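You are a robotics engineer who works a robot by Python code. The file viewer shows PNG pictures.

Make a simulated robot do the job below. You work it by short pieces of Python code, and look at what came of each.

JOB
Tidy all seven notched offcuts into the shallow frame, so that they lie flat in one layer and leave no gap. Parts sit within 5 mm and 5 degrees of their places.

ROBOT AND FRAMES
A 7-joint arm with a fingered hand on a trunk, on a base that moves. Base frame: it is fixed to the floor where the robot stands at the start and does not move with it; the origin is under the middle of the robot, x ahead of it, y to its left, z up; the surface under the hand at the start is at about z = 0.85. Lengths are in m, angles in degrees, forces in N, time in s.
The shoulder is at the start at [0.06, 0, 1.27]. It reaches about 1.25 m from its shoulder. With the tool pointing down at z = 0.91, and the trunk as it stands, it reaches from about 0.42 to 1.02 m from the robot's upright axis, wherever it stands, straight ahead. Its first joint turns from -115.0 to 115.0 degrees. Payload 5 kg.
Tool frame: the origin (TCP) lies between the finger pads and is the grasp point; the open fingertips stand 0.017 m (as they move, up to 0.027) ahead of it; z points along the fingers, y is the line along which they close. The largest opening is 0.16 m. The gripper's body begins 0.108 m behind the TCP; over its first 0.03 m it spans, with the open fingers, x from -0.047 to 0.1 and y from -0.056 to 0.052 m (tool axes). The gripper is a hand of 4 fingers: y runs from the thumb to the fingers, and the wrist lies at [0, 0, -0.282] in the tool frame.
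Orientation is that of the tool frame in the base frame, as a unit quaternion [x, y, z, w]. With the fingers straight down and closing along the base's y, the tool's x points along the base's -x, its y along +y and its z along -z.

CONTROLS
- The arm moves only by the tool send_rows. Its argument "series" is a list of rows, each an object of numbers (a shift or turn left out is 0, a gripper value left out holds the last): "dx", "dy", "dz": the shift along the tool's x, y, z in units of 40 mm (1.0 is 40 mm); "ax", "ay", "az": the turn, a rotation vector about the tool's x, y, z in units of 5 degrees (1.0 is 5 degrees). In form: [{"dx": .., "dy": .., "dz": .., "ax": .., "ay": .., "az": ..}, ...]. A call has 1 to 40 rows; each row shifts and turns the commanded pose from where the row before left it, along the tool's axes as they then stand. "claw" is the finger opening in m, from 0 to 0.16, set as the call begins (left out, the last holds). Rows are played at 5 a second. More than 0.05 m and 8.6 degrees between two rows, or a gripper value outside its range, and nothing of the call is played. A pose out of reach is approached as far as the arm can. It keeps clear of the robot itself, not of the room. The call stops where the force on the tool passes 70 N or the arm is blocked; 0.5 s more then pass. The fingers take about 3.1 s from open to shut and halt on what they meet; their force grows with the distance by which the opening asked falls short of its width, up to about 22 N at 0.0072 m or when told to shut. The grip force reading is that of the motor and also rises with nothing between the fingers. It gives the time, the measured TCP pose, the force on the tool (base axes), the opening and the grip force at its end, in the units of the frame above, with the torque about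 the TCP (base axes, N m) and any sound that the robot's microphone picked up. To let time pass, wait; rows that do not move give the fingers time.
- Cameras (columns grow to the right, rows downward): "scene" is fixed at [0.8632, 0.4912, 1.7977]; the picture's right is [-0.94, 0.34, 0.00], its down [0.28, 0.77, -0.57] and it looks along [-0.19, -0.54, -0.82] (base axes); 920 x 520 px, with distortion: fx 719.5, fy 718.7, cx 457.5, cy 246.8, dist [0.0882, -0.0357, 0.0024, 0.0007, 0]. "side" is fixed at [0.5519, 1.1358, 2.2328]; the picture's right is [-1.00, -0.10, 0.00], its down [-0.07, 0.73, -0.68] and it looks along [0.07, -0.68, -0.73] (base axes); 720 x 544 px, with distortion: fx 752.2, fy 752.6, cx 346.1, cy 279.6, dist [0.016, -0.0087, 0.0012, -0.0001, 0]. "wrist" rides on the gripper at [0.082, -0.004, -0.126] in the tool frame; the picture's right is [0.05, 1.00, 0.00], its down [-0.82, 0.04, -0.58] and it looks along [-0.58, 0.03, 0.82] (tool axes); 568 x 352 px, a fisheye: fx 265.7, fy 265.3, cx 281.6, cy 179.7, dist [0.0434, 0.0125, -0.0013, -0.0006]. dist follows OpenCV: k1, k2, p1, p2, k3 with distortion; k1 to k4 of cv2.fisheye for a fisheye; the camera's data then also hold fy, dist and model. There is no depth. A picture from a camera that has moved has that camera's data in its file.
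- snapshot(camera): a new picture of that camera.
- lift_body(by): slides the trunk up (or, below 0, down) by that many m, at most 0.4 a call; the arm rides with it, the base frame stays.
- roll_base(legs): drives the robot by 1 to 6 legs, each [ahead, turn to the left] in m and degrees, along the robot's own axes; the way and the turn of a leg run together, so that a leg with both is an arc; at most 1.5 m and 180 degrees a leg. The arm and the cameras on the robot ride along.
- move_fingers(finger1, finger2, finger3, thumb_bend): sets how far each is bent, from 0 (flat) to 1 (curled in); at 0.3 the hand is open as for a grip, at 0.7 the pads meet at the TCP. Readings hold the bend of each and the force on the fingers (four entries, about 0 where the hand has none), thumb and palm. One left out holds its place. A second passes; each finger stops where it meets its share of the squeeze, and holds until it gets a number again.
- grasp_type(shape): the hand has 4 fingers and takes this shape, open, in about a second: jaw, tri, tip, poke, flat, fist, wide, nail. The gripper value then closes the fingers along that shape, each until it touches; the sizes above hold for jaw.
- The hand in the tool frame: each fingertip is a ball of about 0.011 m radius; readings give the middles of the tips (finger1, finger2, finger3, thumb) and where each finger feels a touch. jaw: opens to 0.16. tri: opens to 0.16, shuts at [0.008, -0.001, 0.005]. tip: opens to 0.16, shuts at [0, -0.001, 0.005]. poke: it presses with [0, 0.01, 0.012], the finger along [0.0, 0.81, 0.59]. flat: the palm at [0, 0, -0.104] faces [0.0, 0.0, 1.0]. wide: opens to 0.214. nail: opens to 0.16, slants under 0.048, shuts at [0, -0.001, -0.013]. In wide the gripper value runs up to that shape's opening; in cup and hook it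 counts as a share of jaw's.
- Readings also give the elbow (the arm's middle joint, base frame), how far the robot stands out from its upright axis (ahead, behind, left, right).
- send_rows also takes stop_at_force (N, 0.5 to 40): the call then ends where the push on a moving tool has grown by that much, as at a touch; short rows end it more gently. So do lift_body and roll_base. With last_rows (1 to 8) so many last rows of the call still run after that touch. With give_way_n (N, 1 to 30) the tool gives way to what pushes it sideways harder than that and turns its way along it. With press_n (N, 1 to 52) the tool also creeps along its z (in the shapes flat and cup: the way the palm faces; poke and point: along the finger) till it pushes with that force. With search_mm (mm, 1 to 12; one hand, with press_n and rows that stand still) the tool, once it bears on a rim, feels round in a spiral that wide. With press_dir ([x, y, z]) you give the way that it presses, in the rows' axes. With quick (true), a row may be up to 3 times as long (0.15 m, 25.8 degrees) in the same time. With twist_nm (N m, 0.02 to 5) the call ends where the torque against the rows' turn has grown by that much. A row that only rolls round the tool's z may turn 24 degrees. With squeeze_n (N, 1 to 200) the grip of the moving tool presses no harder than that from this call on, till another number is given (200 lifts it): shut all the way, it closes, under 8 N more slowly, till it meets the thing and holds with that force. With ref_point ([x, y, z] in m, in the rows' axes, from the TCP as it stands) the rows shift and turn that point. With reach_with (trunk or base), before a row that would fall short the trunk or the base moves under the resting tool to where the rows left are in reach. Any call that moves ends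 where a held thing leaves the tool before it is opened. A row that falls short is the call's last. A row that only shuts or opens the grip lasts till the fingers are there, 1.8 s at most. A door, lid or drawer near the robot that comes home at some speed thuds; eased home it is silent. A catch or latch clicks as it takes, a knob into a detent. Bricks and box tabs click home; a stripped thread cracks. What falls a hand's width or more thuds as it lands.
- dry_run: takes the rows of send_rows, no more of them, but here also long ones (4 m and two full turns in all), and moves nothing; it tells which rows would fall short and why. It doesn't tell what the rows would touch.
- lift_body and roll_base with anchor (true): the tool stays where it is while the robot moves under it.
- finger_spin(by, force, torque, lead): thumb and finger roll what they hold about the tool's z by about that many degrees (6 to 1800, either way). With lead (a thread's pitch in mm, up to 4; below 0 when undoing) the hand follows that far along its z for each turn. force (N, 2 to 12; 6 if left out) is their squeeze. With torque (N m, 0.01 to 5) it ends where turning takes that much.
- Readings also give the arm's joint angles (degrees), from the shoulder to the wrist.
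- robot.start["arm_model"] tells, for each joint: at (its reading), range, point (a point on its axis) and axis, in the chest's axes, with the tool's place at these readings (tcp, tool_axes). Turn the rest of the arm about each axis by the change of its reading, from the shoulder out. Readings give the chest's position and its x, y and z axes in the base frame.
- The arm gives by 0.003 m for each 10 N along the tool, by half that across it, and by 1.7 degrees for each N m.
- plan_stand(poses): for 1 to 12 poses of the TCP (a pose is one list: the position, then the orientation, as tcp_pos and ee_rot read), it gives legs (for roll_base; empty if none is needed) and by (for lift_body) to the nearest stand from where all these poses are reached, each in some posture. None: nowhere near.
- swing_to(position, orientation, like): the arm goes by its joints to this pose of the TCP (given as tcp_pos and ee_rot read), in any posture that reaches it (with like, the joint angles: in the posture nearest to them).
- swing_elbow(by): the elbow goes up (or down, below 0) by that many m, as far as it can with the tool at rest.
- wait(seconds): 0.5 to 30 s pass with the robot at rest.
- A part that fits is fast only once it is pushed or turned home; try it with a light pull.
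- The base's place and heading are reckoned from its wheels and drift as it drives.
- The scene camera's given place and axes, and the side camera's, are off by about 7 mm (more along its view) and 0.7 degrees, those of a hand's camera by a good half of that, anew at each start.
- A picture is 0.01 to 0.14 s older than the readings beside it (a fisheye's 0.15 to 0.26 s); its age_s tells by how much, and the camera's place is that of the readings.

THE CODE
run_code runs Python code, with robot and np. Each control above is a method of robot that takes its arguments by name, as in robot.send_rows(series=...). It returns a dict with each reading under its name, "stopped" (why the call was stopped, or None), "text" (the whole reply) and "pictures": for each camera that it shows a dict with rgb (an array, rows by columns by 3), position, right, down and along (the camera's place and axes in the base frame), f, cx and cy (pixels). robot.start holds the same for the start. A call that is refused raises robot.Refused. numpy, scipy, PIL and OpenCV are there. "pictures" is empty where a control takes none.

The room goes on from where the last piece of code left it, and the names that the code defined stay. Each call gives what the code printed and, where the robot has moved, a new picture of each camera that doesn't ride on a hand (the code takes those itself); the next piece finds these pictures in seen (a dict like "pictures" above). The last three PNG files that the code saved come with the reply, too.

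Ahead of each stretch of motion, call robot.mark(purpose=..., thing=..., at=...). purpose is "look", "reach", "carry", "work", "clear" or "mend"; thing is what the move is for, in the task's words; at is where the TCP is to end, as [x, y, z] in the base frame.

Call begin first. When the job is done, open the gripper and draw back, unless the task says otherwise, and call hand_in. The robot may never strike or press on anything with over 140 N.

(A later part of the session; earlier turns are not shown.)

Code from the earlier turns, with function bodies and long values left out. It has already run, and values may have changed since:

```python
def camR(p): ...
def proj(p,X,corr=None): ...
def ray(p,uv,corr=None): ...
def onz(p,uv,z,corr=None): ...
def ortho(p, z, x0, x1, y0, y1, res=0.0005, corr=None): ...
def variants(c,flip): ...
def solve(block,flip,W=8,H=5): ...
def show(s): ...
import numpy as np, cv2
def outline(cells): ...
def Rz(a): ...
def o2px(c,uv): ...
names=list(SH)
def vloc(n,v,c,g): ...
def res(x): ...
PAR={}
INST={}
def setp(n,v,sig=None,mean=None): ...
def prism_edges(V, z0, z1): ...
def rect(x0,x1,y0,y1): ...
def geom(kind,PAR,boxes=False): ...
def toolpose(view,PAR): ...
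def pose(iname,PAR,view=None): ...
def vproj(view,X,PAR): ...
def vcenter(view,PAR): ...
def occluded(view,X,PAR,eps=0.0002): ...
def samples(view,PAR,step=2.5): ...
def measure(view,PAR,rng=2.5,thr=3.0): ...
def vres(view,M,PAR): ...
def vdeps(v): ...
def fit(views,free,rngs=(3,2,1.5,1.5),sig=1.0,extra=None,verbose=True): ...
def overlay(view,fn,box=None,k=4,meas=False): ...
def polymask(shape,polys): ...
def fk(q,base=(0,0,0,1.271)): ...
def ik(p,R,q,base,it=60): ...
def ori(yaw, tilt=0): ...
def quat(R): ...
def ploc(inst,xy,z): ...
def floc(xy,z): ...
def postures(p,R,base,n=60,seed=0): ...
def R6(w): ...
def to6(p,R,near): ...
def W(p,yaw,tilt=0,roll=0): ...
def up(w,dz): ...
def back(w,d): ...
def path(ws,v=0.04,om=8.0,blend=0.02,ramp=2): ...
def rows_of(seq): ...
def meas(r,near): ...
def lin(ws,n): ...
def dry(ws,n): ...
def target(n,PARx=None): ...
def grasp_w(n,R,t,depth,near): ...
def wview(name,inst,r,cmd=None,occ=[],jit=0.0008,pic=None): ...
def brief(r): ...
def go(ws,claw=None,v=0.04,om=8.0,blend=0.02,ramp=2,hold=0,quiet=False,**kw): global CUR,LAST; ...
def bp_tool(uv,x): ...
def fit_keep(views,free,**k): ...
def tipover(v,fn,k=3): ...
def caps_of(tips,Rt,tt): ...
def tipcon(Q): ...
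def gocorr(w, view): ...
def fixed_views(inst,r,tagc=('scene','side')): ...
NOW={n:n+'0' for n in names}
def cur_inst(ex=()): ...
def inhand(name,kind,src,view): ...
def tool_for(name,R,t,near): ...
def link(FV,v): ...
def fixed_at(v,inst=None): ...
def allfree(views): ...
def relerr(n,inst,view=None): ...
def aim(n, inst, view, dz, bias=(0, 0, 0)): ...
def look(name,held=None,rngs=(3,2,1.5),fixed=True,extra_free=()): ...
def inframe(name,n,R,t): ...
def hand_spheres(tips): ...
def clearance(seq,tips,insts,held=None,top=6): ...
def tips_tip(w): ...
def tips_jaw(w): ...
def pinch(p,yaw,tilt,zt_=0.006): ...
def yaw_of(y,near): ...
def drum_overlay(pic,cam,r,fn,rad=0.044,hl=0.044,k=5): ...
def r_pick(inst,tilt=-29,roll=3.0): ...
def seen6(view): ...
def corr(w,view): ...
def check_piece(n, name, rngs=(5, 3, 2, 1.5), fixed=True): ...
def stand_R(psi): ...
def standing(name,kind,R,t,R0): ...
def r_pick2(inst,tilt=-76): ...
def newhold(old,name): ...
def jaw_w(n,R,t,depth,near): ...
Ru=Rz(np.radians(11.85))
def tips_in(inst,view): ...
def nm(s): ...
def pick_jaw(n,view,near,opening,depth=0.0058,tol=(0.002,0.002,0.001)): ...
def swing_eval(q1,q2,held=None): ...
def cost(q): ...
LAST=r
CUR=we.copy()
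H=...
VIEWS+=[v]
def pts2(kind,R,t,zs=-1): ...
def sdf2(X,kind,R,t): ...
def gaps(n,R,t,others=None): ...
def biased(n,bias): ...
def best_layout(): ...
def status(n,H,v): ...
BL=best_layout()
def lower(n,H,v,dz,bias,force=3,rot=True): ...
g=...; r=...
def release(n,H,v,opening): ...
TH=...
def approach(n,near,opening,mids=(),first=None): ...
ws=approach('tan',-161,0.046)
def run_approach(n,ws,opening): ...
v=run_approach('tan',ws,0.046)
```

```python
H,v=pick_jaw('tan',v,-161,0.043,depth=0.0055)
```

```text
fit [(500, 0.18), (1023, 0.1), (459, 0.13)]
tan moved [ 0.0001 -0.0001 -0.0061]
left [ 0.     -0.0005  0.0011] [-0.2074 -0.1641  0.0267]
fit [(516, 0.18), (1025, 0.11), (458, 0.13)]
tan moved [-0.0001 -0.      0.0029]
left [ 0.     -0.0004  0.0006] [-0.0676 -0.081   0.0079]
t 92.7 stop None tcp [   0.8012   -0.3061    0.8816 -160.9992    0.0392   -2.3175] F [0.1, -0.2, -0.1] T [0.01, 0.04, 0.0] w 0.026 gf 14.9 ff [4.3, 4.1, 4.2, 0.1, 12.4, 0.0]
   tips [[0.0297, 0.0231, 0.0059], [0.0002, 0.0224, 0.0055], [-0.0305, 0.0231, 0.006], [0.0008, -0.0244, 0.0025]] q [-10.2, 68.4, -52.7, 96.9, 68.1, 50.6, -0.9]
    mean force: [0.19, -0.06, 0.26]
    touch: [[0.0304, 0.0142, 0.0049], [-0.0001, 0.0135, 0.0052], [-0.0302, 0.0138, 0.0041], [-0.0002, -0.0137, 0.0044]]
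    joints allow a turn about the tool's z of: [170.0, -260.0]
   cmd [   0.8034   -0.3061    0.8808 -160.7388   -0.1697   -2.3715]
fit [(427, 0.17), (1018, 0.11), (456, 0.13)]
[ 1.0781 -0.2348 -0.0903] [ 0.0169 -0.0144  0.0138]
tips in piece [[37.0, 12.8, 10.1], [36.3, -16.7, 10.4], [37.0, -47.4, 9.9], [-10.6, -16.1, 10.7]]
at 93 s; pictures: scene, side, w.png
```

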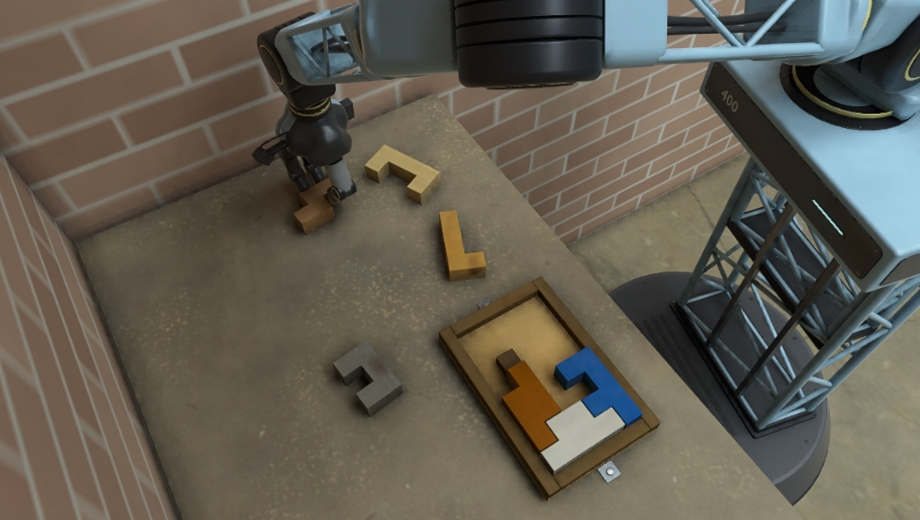

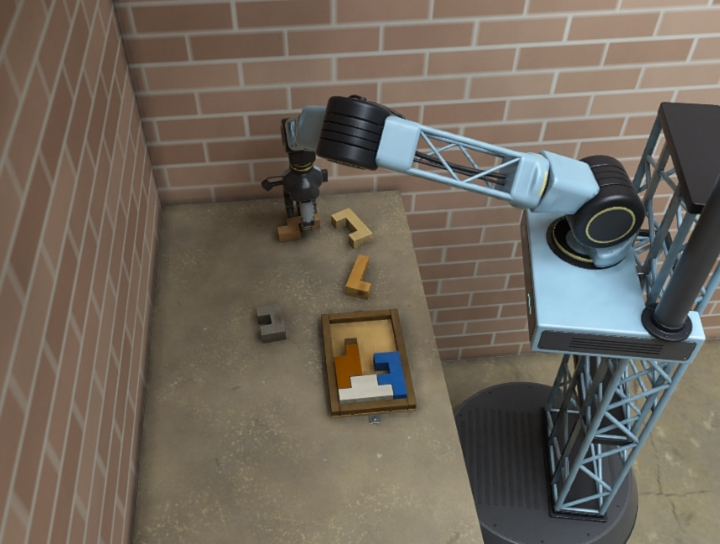

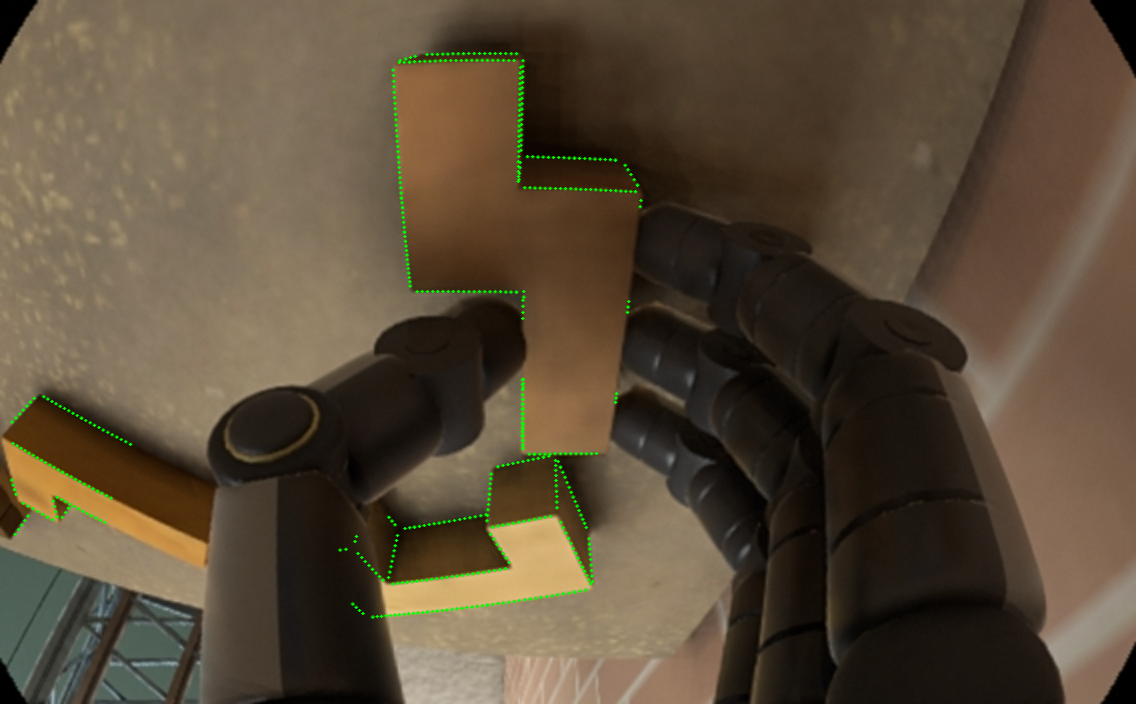

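```python
def carry(n,H,near,hover,mids=(),lift=0.07):
    BL=best_layout(); print(BL)
    b=tool_for(H,*biased(n,BL[n]),near); print(b)
    ws=[up(CUR,lift)]+list(mids)+[up(b,hover+0.042),up(b,hover)]
    seq=path([CUR]+ws); clearance(seq[3:],LAST['fingertips'],cur_inst(),H)
    dr=robot.dry_run(series=rows_of(seq+[b])); print(len(seq),dr['text'].split('\n')[0])
    if 'every row' not in dr['text']: return None,None,BL
    robot.mark(purpose='carry',thing=TH[n],at=list(map(float,b[:3])))
    r=go(ws,hold=1); print('elbow',np.array(r['elbow'])@Ru)
    H=newhold(H,nm(n+'H'))
    v,FV=look(nm('v'),H,rngs=(6,4,3,2,1.5)); status(n,H,v); print(PAR[H]); overlay(v,'w.png',k=3); VIEWS.append(v)
    return H,v,BL
H,v,BL=carry('tan',H,-168,0.027)
```

```text
{'tan': array([-0.18,  0.09, -0.1 ]), 'yellow': array([-0.82,  0.53, -0.31]), 'orange': array([ 0.18,  0.47, -0.18]), 'dark': array([-0.93, -0.17, -0.13])}
[   0.5918    0.0174    0.8902 -168.1992   -0.1583   -3.3461]
held-frame 10.4@12; f3-frame 25.3@12; f1-frame 25.6@12; f2-frame 25.9@12; held-brownF 30.5@12; held-table 36.1@12
16 every row is in reach
t 96.2 stop None tcp [   0.5921    0.0166    0.9172 -168.1647    0.1147   -3.3304] F [-0.1, 0.5, -1.3] T [-0.03, 0.03, 0.0] w 0.0255 gf 15.0 ff [4.1, 4.2, 4.2, 0.0, 12.4, 0.0]
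   tips [[0.0297, 0.0231, 0.0059], [0.0002, 0.0224, 0.0055], [-0.0292, 0.0213, 0.006], [0.0008, -0.0244, 0.0025]] q [-50.0, 51.1, -51.6, 138.3, 83.9, 34.5, 7.3]
    touch: [[0.0303, 0.014, 0.0061], [0.0006, 0.0135, 0.0061], [-0.029, 0.0137, 0.0053], [0.0002, -0.0141, 0.0042]]
    joints allow a turn about the tool's z of: [160.0, -330.0]
   cmd [   0.5918    0.0174    0.9172 -168.1992   -0.1583   -3.3461]
elbow [0.5071 0.1878 1.5588]
fit [(831, 0.18), (870, 0.12), (326, 0.13)]
tan offset mm (frame x,y,z) [ 1.21 -0.28 26.14] turn deg [-0.31 -0.98 -0.04]
   gaps {'frame': 0.1}
[ 0.0025 -0.0018 -0.0027  0.0171 -0.0147  0.0141]
at 96 s; pictures: scene, side, w.png
```

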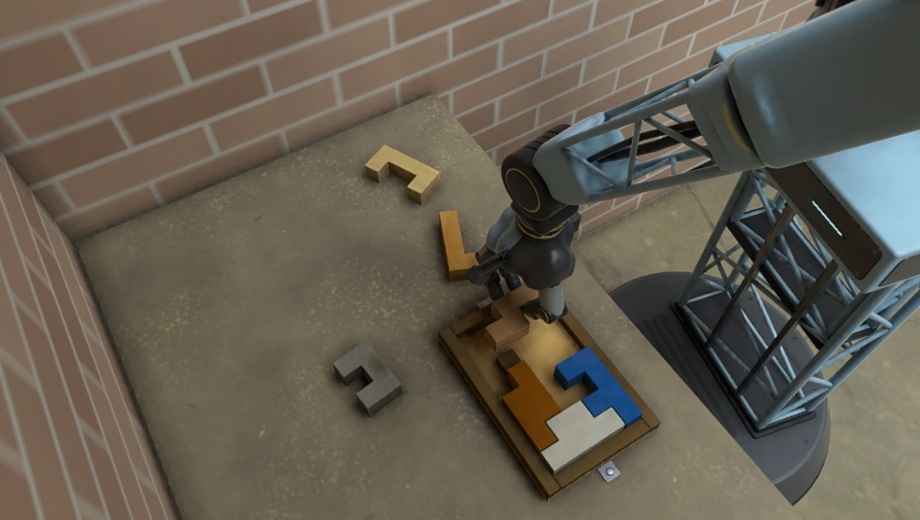

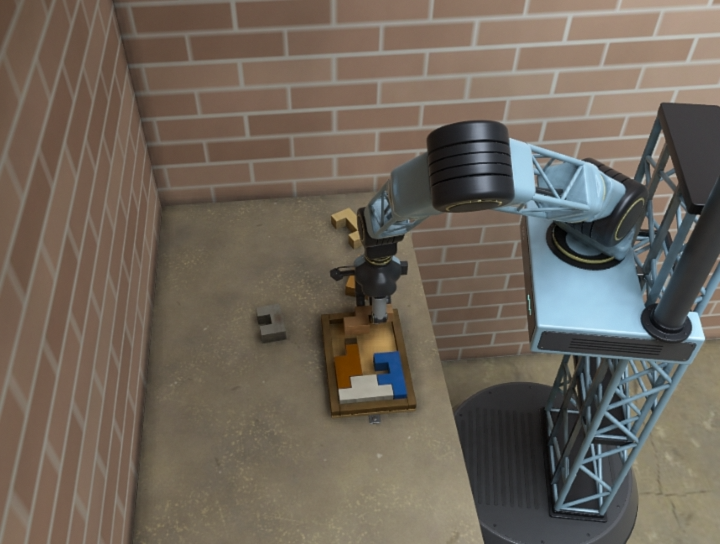

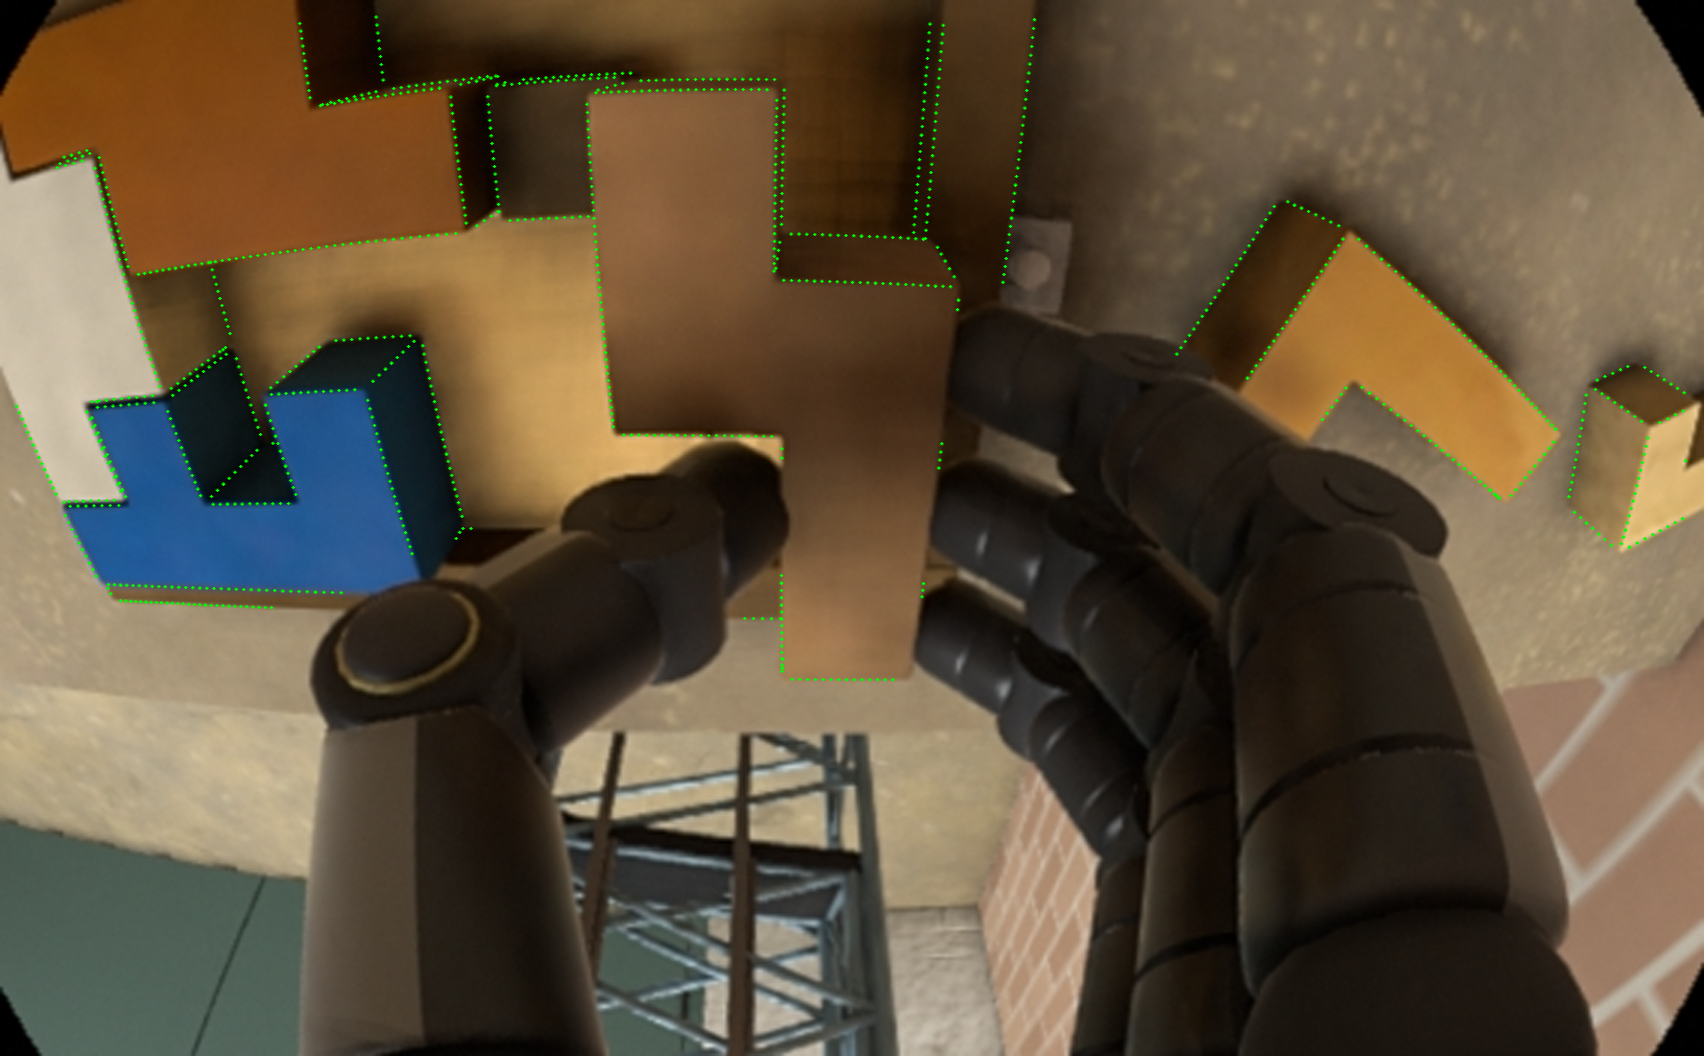

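```python
w=aim('tan',H,v,0.0197,BL['tan']); print(w-CUR)
r=go([w],v=0.004,ramp=0,hold=1,quiet=True)
v,FV=look(nm('v'),H); d,a,g=status('tan',H,v)
if min(g.values())>0.55:
    v,d,g,r=lower('tan',H,v,0.001,BL['tan']+[0,0.3,0],rot=False)
overlay(v,'w.png',k=2)
```

```text
[ 0.      0.0012 -0.0068 -0.073  -0.3123  0.9789]
fit [(805, 0.21), (857, 0.12), (321, 0.14)]
tan offset mm (frame x,y,z) [-0.17  0.15 21.3 ] turn deg [ 0.17 -0.24 -0.  ]
   gaps {'frame': 1.33}
tan offset mm (frame x,y,z) [-0.17  0.15 21.3 ] turn deg [ 0.17 -0.24 -0.  ]
t 99.1 stopped in row 6: the force on the tool changed by as much as was asked; the commanded pose now lies on the row's line, as far along as the tool got [1.0, 1.2, 0.8] [4.3, 5.3, 5.1, 0.1, 12.8, 0.0]
fit [(770, 0.2), (855, 0.12), (324, 0.13)]
tan offset mm (frame x,y,z) [0.07 0.33 3.3 ] turn deg [-0.15 -0.03 -0.13]
   gaps {'frame': 1.46}
at 99 s; pictures: scene, side, w.png
```

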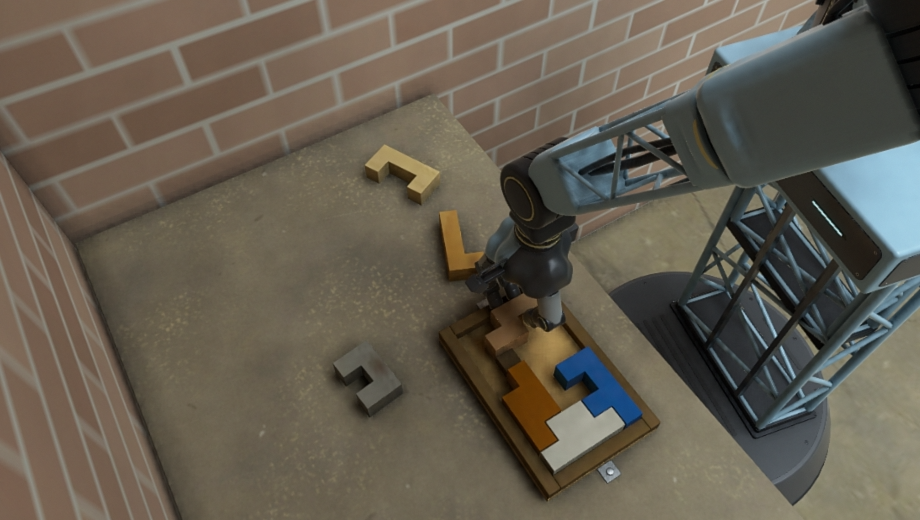

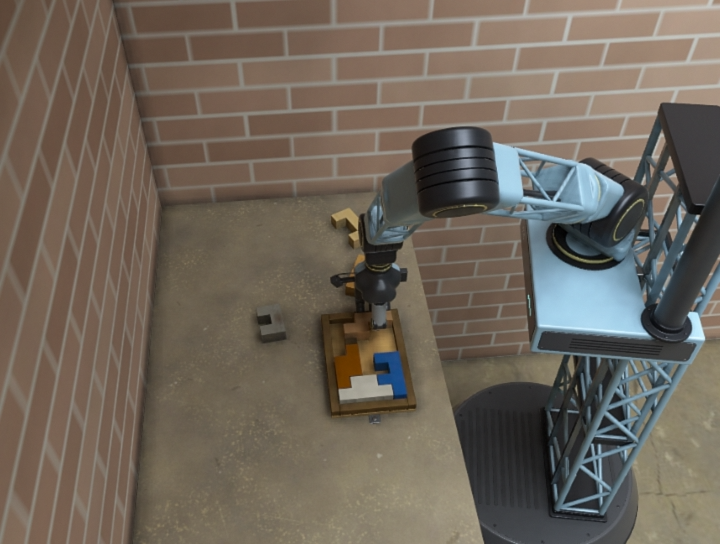

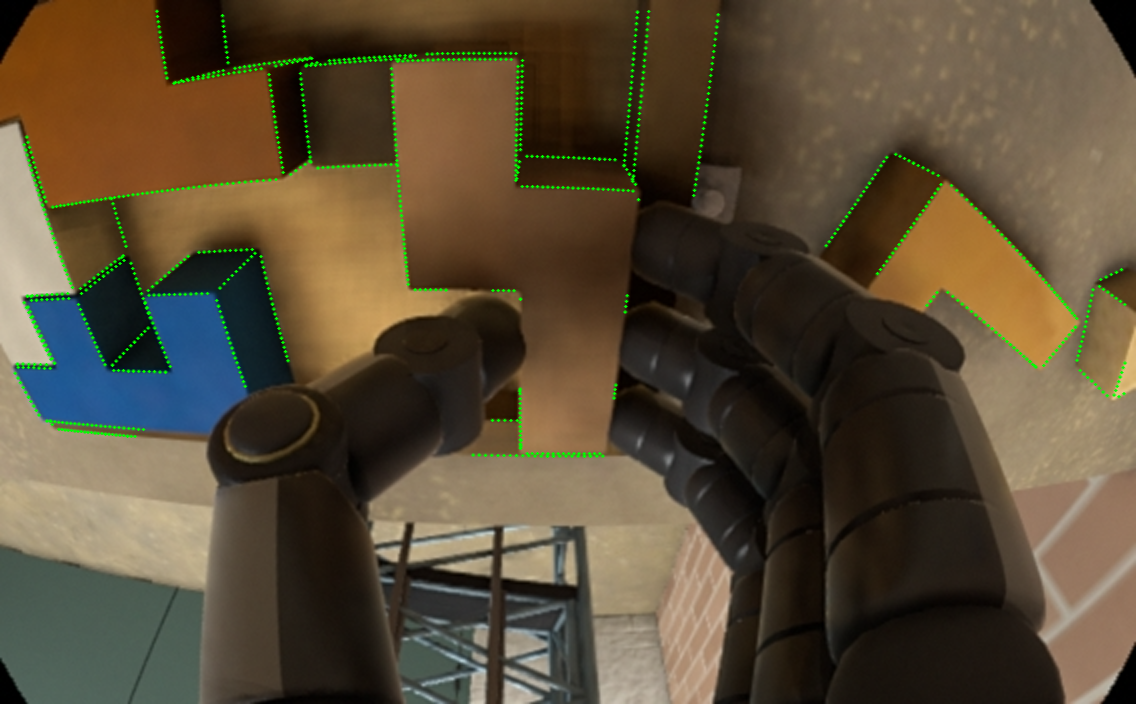

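```python
v2,d=release('tan',H,v,0.04)
ws=approach('dark',-251,0.044)
if ws is not None and max(abs(d[0]),abs(d[1]))<1.2:
    v=run_approach('dark',ws,0.044)
    print(jaw_w('dark',*pose(NOW['dark'],PAR),0.0055,-251)-seen6(v))
```

```text
[0.1, 0.1, 0.0, 0.0, 0.0, 0.1] [-0.4, 0.0, 0.5]
fit [(854, 0.18), (864, 0.12), (331, 0.13)]
tan offset mm (frame x,y,z) [-0.14 -0.4   0.  ] turn deg [ 0.    0.   -0.37]
{'frame': 0.93}
[   0.8193    0.0353    0.8815 -251.1821    0.       -2.2602]
thumb-dark0 23.3@12; f1-dark0 34.8@12; f3-dark0 34.8@12; f2-dark0 34.8@12; thumb-tanF 46.7@0; thumb-table 50.8@12
thumb-dark0 2.6@0; f1-dark0 8.2@0; f3-dark0 8.2@0; f2-dark0 8.2@0; thumb-table 13.2@0; f1-table 15.4@0
17 every row is in reach
t 104.8 stop None tcp [   0.8164    0.0372    0.9195 -251.1965   -0.0688   -2.0648] F [-0.1, 0.3, -0.4] T [-0.01, -0.02, 0.01] w 0.0458 gf 0.2 ff [0.0, 0.1, 0.0, 0.0, 0.0, 0.1]
   tips [[0.0304, 0.0329, 0.0056], [0.0001, 0.0325, 0.0063], [-0.0293, 0.0331, 0.0064], [0.0001, -0.0345, 0.0036]] q [-46.1, 69.3, -62.5, 104.2, 71.9, 60.3, 113.7]
    joints allow a turn about the tool's z of: [60.0, -360.0]
   cmd [   0.8193    0.0353    0.9195 -251.1821    0.       -2.2602]
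elbow [0.5818 0.2008 1.4233]
fit [(383, 0.17), (668, 0.1), (340, 0.12)]
dark moved [ 0.0001 -0.      0.0062]
[ 0.002  -0.0013 -0.0383  0.4002  0.0103 -0.2657]
at 105 s; pictures: scene, side, a.png, b.png
```

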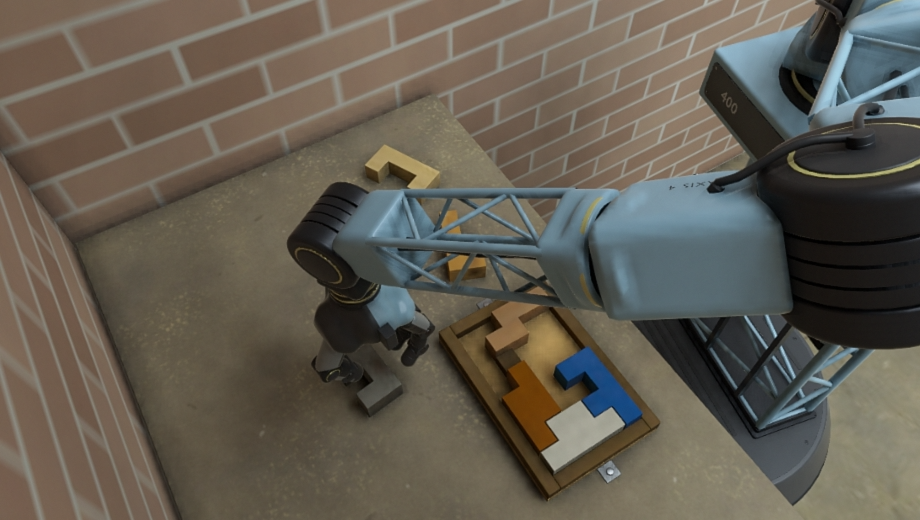

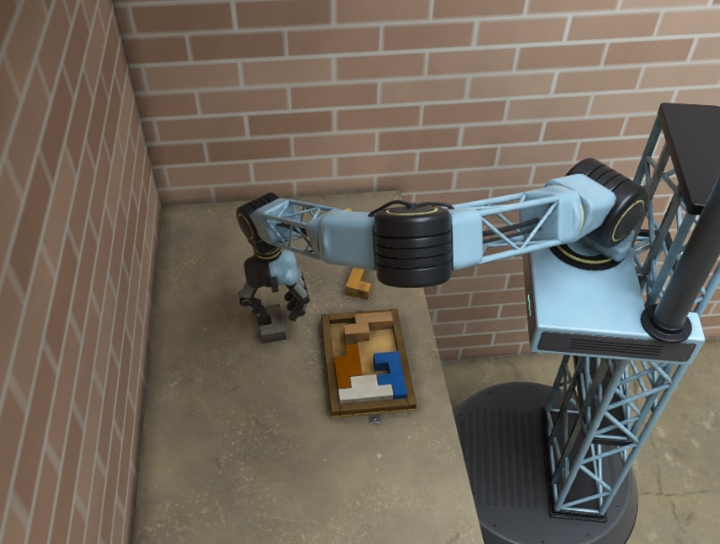

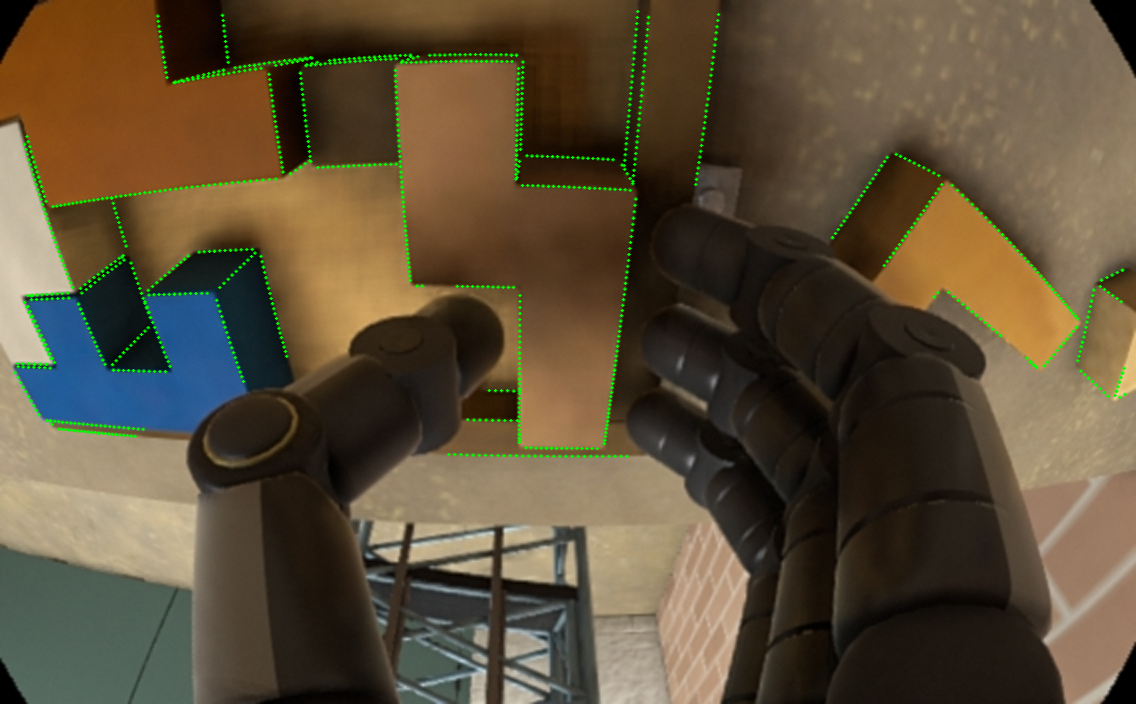

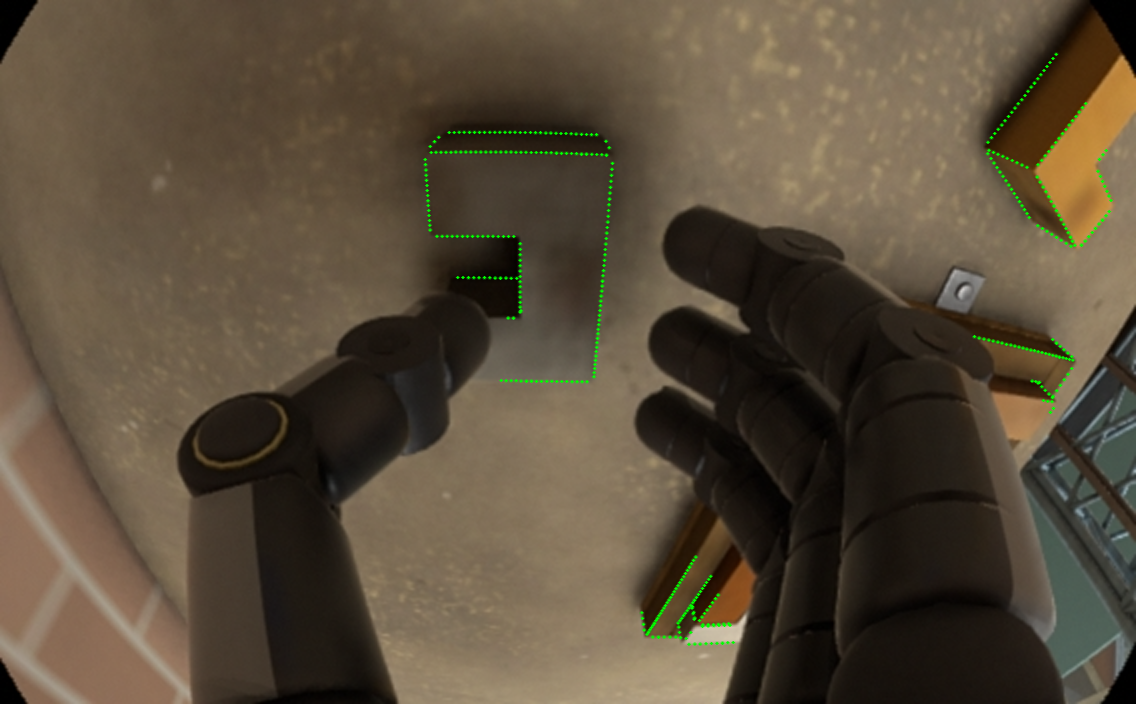

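```python
H,v=pick_jaw('dark',v,-251,0.044,depth=0.0055,tol=(0.002,0.0025,0.0014))
```

```text
fit [(392, 0.18), (633, 0.1), (328, 0.12)]
dark moved [-0.0002 -0.0001 -0.0056]
left [0.0002 0.0011 0.0001] [ 0.0044 -0.3295  0.2568]
t 107.3 stop None tcp [   0.8196    0.0342    0.8832 -251.1893    0.2639   -2.5845] F [0.0, -0.1, 0.2] T [-0.02, 0.02, 0.01] w 0.0263 gf 15.4 ff [4.3, 3.6, 3.7, 0.1, 11.7, 0.0]
   tips [[0.0305, 0.0219, 0.0061], [0.0007, 0.022, 0.0056], [-0.0299, 0.0235, 0.0061], [0.0003, -0.0236, 0.0028]] q [-44.5, 72.4, -60.0, 102.5, 74.2, 59.1, 113.1]
    mean force: [0.03, -0.22, 0.09]
    touch: [[0.0297, 0.0135, 0.0055], [-0.0002, 0.0139, 0.005], [-0.0308, 0.0141, 0.0056], [0.0004, -0.0142, 0.0041]]
    joints allow a turn about the tool's z of: [60.0, -360.0]
   cmd [   0.8213    0.034     0.8813 -250.7819    0.0103   -2.5259]
fit [(321, 0.18), (630, 0.1), (318, 0.12)]
[ 0.7229  0.2444 -1.7291] [-0.     -0.0149  0.0144]
tips in piece [[29.5, -37.2, 10.1], [-0.3, -36.3, 10.8], [-30.9, -36.9, 10.7], [0.7, 9.4, 11.0]]
at 107 s; pictures: scene, side, w.png
```

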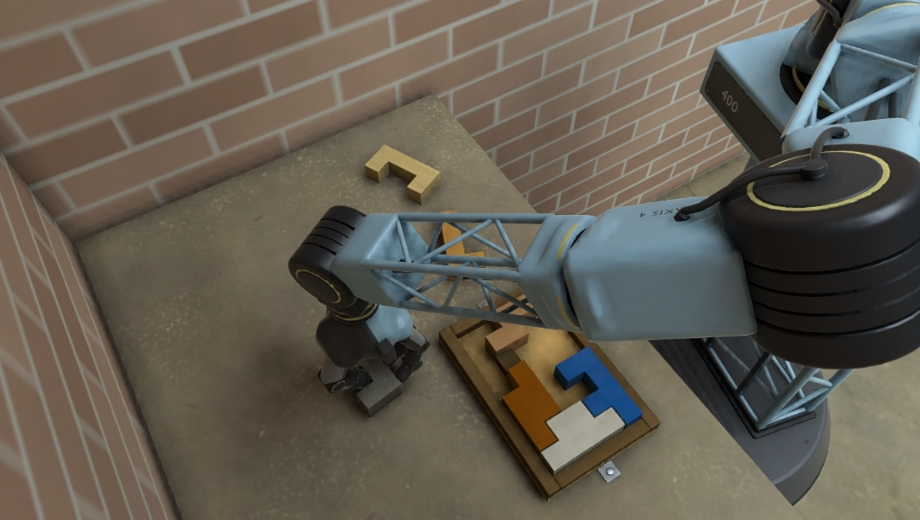

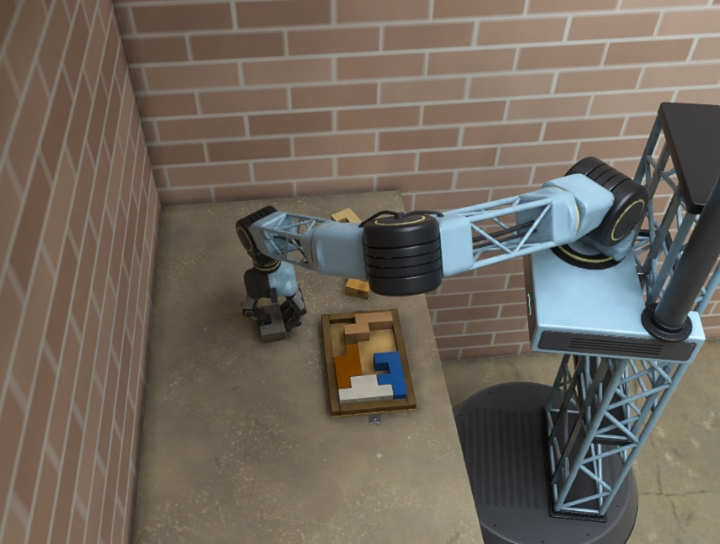

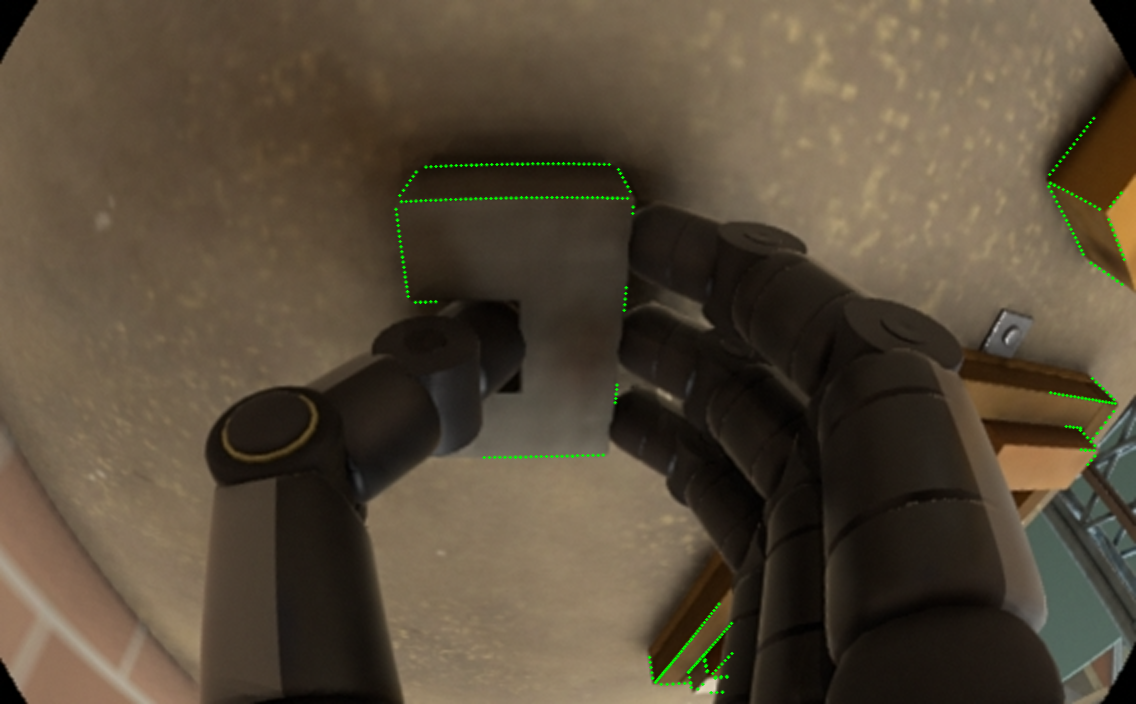

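```python
H,v,BL=carry('dark',H,-258,0.042,lift=0.075)
```

```text
{'yellow': array([-0.8 ,  0.52, -0.34]), 'orange': array([ 0.18,  0.3 , -0.39]), 'dark': array([-0.92, -0.21, -0.21])}
[   0.5539    0.0689    0.8908 -260.0162    0.487    -3.2523]
held-tanF 11.0@9; held-blueF 11.0@9; held-frame 25.4@9; f3-blueF 29.9@9; f1-tanF 30.1@9; thumb-tanF 33.4@9
13 every row is in reach
t 110.3 stop None tcp [   0.5505    0.0705    0.9342 -260.1694    0.513    -3.1269] F [0.8, -0.5, -0.5] T [0.0, 0.0, 0.03] w 0.0262 gf 15.3 ff [4.2, 3.8, 3.6, 0.0, 11.7, 0.1]
   tips [[0.0305, 0.0219, 0.0061], [0.0007, 0.022, 0.0056], [-0.0299, 0.0235, 0.0061], [0.0003, -0.0236, 0.0028]] q [-65.1, 59.0, -63.6, 141.0, 84.3, 51.6, 104.9]
    touch: [[0.0299, 0.0126, 0.0054], [0.0005, 0.0139, 0.0055], [-0.0311, 0.0139, 0.0048], [-0.0001, -0.0135, 0.0041]]
    joints allow a turn about the tool's z of: [60.0, -360.0]
   cmd [   0.5539    0.0689    0.9328 -260.0162    0.487    -3.2523]
elbow [0.4613 0.2929 1.5089]
fit [(723, 0.21), (799, 0.1), (316, 0.17)]
dark offset mm (frame x,y,z) [-2.96 -2.99 42.49] turn deg [ 0.68  0.17 -0.51]
   gaps {'frame': -1.67, 'blue': -0.73, 'tan': 4.05}
[ 0.0207  0.0043 -0.0271 -0.0001 -0.0152  0.0139]
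at 110 s; pictures: scene, side, w.png
```

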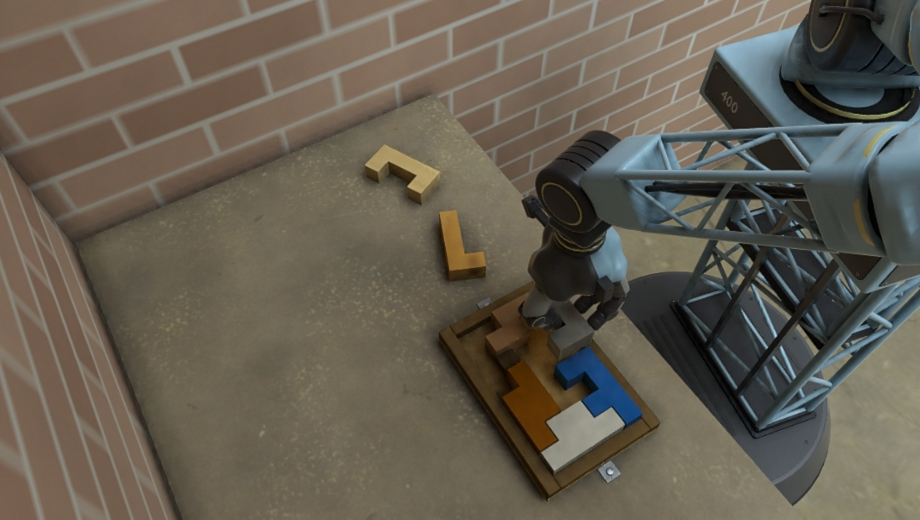

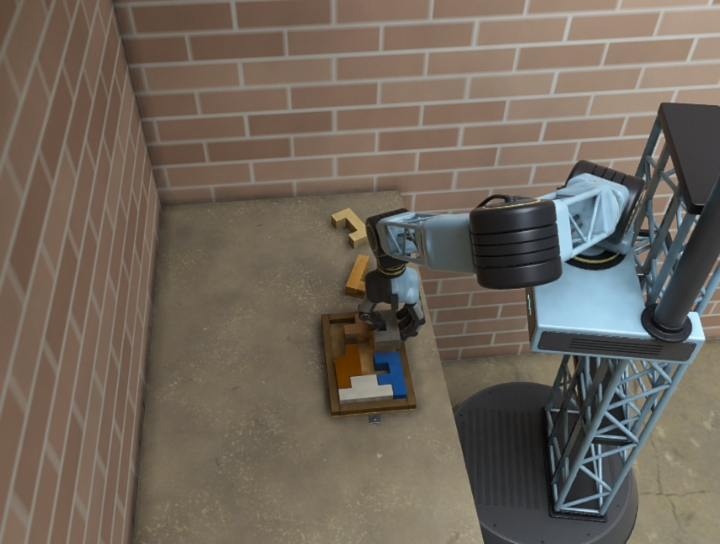

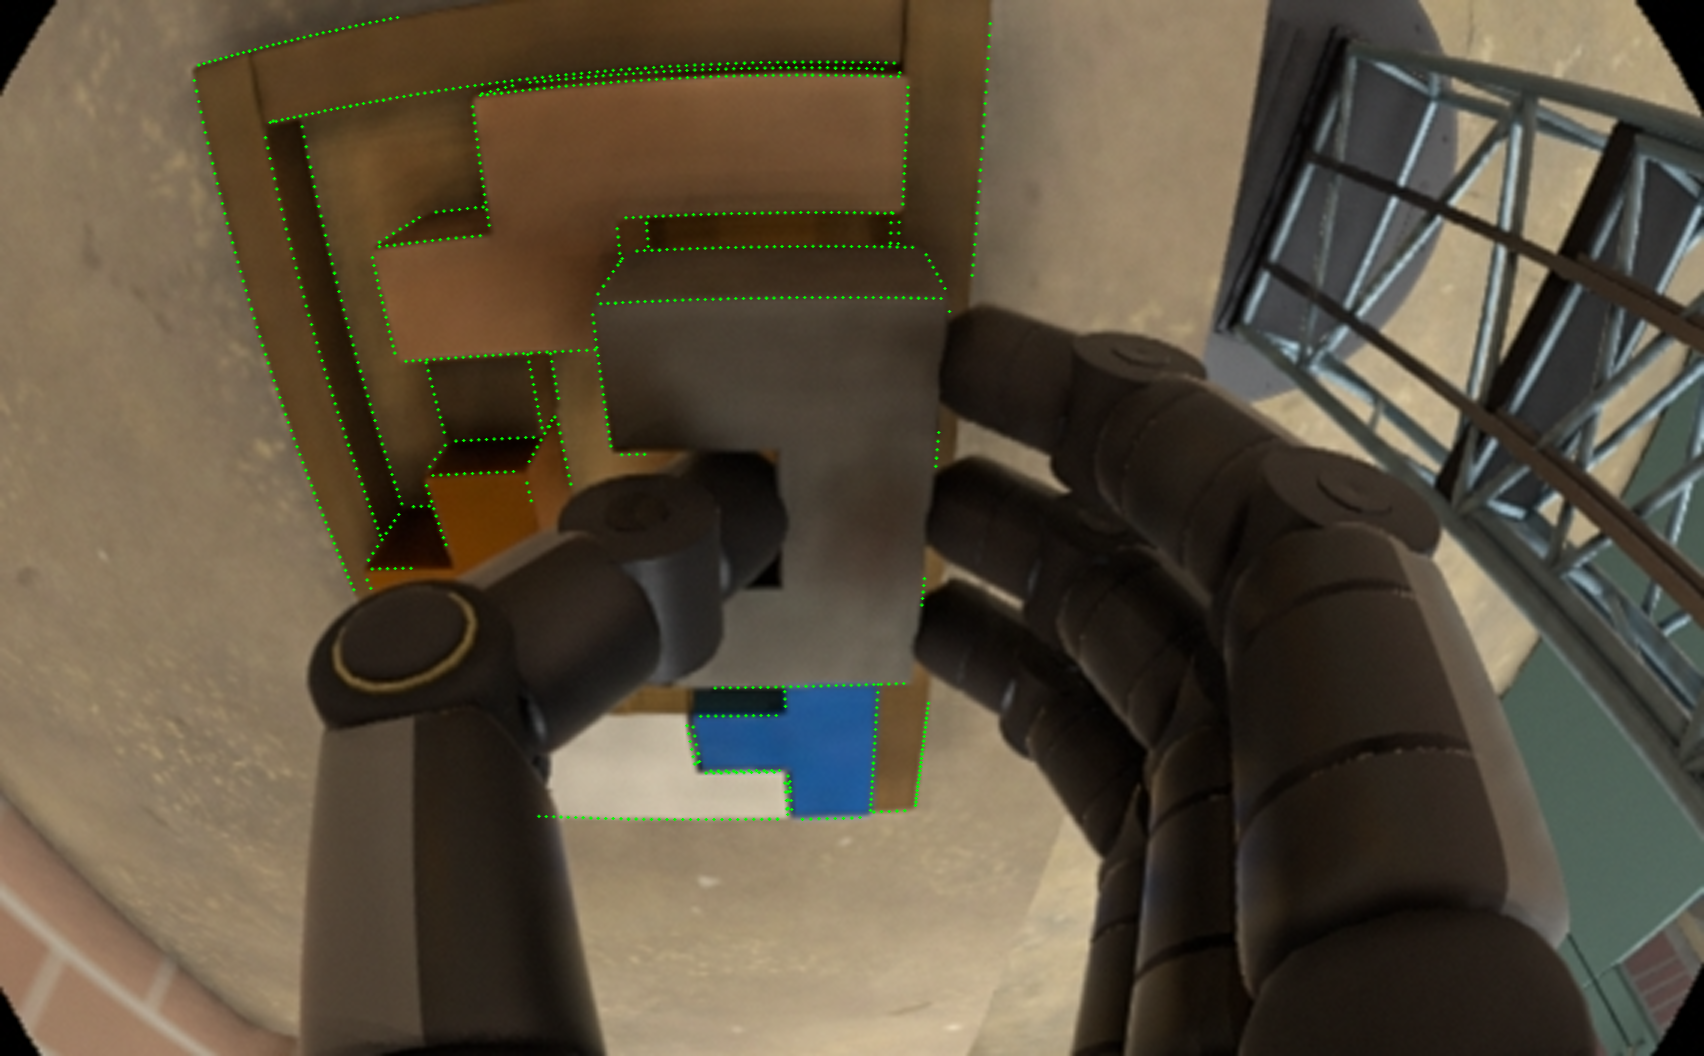

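```python
def globalfit():
    sd=fit(VIEWS,allfree(VIEWS),rngs=(1.5,),extra=tipcon,verbose=False)
    for f in ['dim','zt','fdim','frame','c_wrist']: print(f,PAR[f])
    for n in names:
        if n in NOW and INST[NOW[n]]['on']=='frame': relerr(n,NOW[n])
globalfit(); BL=best_layout(); print(BL,gaps('dark',*biased('dark',BL['dark'])))
w=aim('dark',H,v,0.0345,BL['dark']); print(w-CUR)
r=go([w],v=0.004,ramp=0,hold=1,quiet=True)
v,FV=look(nm('v'),H); d,a,g=status('dark',H,v)
if min(g.values())>0.55:
    v,d,g,r=lower('dark',H,v,0.0195,BL['dark'],rot=False)
    if not r['stopped'] and min(g.values())>0.3:
        v,d,g,r=lower('dark',H,v,0.001,BL['dark'],rot=False)
overlay(v,'w.png',k=2)
```

```text
dim [0.029  0.0007 0.0311]
zt [0.8511]
fdim [0.0009 0.0008 0.0174 0.009  0.0167 0.0275 0.0168]
frame [ 0.6017  0.1225 -1.3632]
c_wrist [ 0.0021  0.0057 -0.0001 -0.0008 -0.0025  0.0034]
blue offset mm (frame x,y,z) [-0.88 -0.16  0.  ] turn deg [0. 0. 0.]
brown offset mm (frame x,y,z) [-0.45  0.9   0.  ] turn deg [0.  0.  0.4]
tan offset mm (frame x,y,z) [-0.07 -0.51  0.  ] turn deg [ 0.    0.   -0.25]
light offset mm (frame x,y,z) [-0.62  0.1   0.  ] turn deg [0.   0.   0.32]
{'yellow': array([-0.66,  0.51, -0.31]), 'orange': array([ 0.17,  0.29, -0.38]), 'dark': array([-0.78, -0.27, -0.25])} {'frame': 1.12, 'blue': 1.44, 'tan': 1.42}
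[ 0.0034 -0.0014 -0.008   0.0228 -0.2117 -0.4072]
fit [(788, 0.25), (787, 0.1), (284, 0.16)]
dark offset mm (frame x,y,z) [-0.28  1.31 34.85] turn deg [ 0.29  0.03 -0.61]
   gaps {'frame': 2.51, 'blue': 1.76, 'tan': -0.13}
at 111 s; pictures: scene, side, w.png
```

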